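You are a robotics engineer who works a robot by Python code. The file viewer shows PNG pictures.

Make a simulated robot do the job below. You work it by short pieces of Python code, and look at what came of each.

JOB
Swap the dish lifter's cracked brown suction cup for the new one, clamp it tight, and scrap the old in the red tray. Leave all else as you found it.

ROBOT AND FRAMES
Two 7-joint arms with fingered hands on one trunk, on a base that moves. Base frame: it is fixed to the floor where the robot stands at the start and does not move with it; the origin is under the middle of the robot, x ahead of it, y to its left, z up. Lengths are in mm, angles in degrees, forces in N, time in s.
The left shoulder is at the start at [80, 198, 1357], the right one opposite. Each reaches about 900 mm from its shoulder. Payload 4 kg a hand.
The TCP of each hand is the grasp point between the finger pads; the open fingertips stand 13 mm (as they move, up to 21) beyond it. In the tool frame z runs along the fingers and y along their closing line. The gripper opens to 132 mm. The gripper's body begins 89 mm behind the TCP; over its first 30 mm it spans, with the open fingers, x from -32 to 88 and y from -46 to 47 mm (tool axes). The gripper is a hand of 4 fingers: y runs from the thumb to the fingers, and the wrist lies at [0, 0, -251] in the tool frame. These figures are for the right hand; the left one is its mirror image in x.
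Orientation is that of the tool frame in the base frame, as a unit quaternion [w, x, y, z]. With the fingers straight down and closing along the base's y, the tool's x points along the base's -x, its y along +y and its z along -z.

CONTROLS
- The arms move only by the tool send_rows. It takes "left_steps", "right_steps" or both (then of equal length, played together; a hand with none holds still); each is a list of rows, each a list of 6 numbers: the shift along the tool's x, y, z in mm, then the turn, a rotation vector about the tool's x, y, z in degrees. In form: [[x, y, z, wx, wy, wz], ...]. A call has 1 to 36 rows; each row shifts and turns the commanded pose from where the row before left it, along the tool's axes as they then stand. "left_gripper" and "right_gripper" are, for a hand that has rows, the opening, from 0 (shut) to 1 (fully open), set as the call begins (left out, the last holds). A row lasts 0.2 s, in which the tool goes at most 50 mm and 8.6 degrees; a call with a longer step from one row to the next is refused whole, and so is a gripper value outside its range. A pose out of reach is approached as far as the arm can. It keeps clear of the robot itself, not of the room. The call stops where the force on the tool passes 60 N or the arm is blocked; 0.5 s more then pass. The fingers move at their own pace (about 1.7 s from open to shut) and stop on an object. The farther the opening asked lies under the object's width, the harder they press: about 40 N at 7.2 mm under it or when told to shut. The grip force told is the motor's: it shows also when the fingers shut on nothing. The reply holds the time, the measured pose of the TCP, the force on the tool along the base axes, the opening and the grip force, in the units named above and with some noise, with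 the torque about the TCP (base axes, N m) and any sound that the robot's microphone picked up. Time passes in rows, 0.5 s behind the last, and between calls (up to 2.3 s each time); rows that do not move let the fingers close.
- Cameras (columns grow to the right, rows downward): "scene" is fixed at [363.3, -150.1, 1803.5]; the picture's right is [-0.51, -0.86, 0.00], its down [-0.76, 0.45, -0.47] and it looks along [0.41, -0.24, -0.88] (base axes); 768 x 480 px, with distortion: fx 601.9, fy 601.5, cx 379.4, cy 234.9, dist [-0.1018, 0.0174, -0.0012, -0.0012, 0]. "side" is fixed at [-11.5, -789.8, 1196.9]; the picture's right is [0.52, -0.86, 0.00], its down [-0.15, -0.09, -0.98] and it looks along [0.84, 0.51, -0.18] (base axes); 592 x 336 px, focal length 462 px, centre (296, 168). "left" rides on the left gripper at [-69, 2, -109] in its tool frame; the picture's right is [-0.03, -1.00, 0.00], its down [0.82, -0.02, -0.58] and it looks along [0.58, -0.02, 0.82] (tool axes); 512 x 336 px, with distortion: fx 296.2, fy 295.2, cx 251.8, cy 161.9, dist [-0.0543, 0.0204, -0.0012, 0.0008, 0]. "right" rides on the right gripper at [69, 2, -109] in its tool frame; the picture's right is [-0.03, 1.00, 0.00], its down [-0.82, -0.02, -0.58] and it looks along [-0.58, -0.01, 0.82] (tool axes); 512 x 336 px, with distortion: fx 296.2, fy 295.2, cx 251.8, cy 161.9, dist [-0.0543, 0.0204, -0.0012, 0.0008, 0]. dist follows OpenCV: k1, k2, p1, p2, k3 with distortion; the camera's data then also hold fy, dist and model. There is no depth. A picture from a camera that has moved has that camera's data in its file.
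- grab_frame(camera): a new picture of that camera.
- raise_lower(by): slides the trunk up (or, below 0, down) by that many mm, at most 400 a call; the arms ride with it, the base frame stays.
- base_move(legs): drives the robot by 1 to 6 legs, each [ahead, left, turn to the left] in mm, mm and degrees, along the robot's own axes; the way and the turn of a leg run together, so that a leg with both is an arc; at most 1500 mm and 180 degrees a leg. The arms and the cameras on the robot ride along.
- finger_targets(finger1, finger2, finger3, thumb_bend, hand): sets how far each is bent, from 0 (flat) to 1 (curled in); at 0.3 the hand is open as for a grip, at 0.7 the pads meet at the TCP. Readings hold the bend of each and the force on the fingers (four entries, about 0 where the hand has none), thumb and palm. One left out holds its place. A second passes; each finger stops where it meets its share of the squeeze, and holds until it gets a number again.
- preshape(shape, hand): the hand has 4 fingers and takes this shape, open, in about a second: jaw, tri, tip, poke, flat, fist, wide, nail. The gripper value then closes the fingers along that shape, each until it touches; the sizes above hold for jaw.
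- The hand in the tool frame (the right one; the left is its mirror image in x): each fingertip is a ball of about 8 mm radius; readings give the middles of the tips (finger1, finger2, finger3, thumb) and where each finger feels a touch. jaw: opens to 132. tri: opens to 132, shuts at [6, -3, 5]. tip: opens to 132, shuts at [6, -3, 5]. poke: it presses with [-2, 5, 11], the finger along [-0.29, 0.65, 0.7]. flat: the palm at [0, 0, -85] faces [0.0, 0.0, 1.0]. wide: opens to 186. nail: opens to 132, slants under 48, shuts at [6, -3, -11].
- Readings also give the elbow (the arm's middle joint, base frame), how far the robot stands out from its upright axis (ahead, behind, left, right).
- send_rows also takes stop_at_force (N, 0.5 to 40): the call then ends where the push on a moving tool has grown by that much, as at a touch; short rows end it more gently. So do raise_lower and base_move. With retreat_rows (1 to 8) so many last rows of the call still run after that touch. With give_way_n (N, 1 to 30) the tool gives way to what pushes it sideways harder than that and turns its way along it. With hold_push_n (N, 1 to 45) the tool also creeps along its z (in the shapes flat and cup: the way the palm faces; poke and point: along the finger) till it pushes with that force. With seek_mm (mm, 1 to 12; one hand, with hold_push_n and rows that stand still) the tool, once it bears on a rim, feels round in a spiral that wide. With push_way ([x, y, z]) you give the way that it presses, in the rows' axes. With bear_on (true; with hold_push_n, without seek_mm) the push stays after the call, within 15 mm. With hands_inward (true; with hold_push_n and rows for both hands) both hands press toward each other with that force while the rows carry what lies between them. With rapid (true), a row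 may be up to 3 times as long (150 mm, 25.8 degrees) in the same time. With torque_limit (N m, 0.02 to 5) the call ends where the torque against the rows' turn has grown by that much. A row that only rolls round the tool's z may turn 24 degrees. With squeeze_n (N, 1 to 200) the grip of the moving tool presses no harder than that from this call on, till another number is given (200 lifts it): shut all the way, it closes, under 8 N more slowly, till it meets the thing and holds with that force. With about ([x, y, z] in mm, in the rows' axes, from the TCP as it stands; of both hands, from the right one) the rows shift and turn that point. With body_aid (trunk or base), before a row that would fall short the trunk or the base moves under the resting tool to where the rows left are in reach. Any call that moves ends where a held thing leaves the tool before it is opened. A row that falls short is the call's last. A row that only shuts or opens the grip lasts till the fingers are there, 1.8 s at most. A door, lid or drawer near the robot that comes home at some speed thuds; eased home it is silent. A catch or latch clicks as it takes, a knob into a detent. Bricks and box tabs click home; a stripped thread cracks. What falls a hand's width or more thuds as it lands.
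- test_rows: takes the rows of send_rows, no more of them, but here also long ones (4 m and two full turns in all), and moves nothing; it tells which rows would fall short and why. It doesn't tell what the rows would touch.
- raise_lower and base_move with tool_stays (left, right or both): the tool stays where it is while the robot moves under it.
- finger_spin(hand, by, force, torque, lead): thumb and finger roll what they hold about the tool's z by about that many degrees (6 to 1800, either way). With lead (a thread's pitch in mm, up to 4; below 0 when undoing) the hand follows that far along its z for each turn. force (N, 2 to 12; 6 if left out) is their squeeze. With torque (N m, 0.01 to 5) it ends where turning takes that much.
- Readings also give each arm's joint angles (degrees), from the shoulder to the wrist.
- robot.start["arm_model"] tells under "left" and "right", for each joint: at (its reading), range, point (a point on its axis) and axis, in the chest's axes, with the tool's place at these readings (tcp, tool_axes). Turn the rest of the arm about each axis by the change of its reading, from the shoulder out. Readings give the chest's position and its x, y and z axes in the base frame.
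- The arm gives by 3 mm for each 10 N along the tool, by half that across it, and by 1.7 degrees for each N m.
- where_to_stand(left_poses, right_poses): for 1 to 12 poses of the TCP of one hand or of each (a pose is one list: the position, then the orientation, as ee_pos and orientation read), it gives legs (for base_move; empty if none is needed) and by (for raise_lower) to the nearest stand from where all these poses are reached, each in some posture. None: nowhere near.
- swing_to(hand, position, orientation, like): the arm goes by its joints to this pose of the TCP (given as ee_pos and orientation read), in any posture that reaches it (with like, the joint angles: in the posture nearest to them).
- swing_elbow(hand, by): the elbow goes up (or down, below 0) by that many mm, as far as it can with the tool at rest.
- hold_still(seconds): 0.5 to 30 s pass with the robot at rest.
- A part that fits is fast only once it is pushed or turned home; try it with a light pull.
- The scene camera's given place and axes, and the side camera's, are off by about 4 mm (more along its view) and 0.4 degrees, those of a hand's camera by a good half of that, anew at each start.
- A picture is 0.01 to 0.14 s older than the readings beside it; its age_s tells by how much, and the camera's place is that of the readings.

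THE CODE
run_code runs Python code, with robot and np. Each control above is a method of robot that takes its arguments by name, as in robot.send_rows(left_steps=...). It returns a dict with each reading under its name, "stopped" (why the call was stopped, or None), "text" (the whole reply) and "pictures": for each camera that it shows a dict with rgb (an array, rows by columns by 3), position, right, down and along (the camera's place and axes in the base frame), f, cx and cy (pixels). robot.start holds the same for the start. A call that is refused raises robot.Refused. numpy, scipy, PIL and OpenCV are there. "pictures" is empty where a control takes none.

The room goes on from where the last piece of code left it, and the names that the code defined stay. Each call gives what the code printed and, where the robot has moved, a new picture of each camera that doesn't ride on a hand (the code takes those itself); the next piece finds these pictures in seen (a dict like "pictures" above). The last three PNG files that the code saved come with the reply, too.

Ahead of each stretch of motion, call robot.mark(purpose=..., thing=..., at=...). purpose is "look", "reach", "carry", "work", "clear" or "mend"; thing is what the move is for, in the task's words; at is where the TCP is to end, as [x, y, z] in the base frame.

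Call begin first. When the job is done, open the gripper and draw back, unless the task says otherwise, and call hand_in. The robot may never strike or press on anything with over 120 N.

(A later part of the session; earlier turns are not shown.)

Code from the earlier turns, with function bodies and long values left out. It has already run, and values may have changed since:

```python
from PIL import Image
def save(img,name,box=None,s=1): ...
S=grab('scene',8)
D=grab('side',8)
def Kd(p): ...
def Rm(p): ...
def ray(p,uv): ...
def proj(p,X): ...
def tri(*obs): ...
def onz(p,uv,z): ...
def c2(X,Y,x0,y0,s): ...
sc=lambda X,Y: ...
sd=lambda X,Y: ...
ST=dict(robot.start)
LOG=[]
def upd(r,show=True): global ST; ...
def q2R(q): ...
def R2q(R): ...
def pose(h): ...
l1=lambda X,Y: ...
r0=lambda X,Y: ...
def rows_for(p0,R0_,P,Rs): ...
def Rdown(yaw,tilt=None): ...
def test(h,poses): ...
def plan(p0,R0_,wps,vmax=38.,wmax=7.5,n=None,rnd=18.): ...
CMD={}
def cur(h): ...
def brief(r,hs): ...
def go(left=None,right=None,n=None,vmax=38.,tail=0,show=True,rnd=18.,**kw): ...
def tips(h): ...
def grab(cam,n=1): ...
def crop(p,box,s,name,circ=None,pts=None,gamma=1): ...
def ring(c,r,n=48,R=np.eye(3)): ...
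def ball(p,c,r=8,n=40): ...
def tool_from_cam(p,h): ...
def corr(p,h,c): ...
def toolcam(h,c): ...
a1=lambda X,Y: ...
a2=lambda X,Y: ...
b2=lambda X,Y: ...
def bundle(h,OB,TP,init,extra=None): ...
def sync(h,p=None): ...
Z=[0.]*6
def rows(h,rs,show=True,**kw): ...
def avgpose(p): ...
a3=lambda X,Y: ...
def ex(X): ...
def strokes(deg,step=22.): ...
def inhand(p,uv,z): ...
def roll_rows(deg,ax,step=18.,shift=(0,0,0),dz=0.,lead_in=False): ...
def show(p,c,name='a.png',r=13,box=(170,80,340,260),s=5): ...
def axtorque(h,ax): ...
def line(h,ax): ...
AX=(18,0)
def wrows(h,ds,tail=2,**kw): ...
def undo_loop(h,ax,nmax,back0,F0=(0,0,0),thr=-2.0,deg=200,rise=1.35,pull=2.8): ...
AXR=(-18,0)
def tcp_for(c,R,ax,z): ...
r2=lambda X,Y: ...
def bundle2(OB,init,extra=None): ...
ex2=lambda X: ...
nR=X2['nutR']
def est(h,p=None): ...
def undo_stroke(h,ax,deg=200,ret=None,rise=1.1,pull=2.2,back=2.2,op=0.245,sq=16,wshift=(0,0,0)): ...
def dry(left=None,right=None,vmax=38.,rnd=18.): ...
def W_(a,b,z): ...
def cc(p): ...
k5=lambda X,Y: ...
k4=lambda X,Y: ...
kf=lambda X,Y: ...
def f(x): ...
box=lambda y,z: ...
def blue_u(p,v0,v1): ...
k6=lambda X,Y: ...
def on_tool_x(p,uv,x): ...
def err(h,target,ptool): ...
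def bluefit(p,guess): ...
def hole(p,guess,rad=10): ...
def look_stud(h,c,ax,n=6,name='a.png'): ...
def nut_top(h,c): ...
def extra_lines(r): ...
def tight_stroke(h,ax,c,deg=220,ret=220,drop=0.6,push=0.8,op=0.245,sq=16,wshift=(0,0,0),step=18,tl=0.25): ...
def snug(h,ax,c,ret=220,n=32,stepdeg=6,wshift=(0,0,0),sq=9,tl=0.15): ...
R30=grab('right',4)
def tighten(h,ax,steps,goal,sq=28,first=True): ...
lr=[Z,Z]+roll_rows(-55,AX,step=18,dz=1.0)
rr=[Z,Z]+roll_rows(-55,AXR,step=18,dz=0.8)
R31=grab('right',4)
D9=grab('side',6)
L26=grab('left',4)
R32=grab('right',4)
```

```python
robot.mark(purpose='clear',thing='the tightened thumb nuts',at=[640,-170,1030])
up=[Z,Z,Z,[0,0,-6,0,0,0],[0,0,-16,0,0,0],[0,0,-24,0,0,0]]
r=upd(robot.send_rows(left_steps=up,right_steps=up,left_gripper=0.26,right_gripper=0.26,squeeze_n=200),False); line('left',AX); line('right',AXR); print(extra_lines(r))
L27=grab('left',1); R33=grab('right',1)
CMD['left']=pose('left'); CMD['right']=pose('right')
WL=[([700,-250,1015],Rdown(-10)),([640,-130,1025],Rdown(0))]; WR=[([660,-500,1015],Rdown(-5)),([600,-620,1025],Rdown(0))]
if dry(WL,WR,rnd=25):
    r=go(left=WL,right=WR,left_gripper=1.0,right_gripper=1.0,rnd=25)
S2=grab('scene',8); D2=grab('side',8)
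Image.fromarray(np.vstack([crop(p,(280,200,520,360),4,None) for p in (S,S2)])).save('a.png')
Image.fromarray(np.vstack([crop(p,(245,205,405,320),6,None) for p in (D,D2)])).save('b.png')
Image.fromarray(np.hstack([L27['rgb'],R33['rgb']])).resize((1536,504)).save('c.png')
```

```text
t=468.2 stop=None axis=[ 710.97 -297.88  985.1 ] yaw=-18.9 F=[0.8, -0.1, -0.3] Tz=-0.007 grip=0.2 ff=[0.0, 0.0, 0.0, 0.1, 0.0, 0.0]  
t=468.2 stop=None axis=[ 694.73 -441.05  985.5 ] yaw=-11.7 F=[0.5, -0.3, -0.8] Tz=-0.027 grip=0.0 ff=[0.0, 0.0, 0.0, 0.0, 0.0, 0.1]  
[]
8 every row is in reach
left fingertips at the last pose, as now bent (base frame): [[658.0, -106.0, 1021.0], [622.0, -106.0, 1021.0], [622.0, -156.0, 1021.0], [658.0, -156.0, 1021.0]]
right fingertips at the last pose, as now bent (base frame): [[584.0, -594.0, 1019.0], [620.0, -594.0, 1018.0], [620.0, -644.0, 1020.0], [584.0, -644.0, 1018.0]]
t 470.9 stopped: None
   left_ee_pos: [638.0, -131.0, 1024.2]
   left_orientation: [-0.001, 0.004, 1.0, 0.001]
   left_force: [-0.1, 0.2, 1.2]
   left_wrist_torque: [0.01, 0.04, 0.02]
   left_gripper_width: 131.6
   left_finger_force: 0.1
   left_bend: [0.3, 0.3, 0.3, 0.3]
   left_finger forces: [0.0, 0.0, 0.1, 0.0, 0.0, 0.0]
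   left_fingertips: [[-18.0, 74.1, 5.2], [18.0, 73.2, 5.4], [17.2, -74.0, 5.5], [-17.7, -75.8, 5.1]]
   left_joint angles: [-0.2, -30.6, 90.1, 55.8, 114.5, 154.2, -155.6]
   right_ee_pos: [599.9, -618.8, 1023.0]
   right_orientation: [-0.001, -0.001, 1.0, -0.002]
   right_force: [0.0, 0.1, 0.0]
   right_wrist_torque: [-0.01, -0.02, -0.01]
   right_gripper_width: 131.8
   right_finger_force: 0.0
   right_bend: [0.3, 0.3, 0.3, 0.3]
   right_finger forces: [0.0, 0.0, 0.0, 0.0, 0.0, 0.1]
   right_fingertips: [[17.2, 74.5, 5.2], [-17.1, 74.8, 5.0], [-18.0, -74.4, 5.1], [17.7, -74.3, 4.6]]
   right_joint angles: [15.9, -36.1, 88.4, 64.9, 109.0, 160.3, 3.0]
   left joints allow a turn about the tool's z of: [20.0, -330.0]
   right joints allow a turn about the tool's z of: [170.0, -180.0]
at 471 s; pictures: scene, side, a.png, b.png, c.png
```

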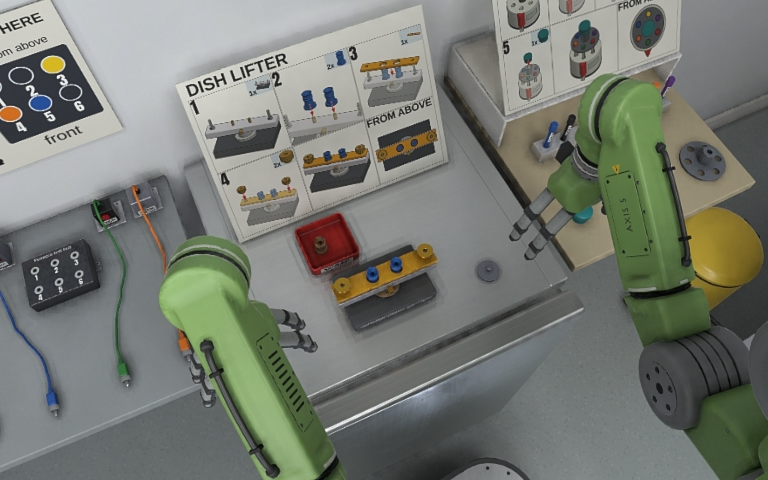

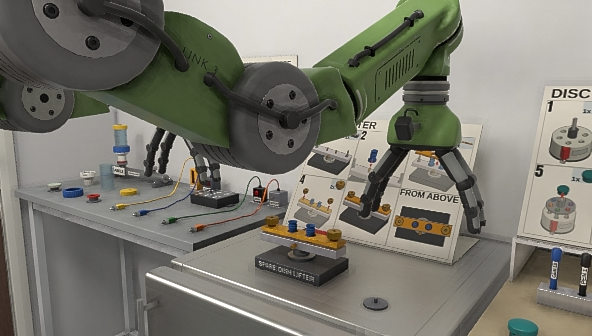

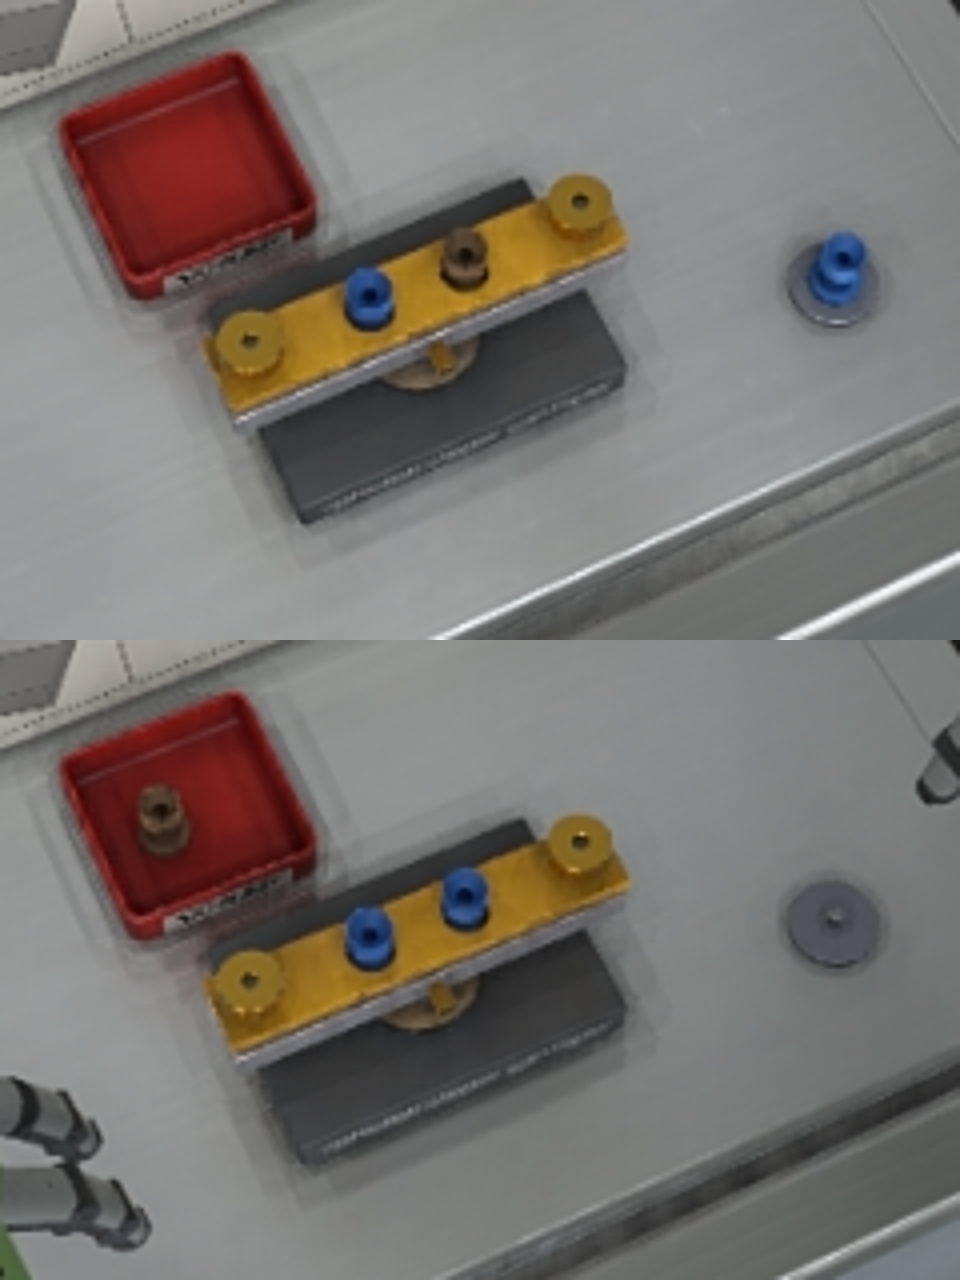

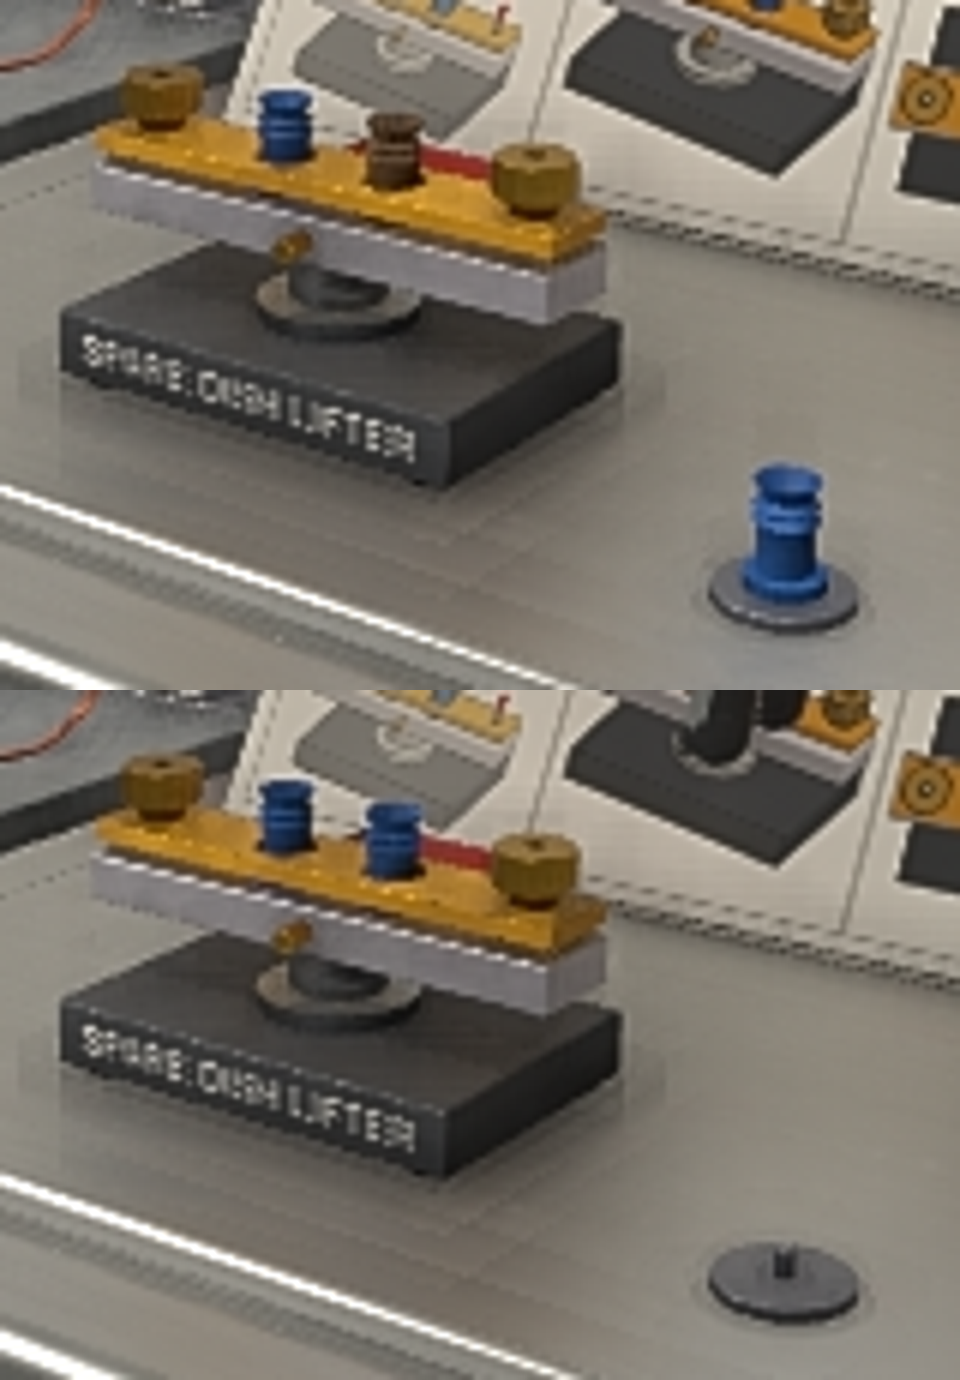

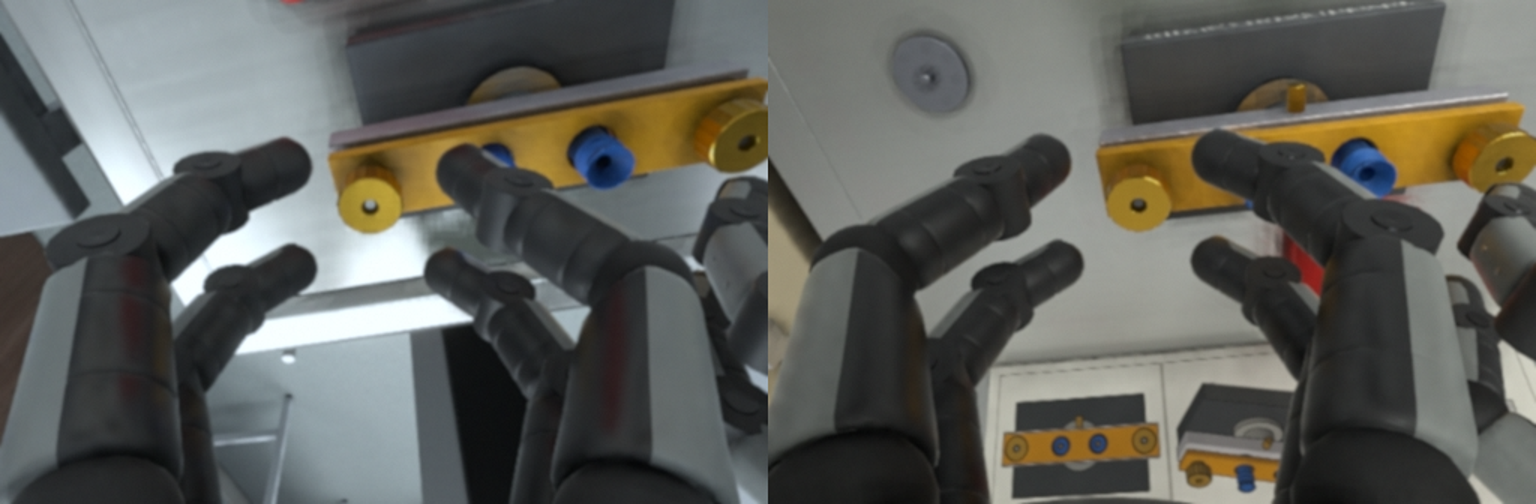

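Request:
hand_in()

```text
Handed in.
```

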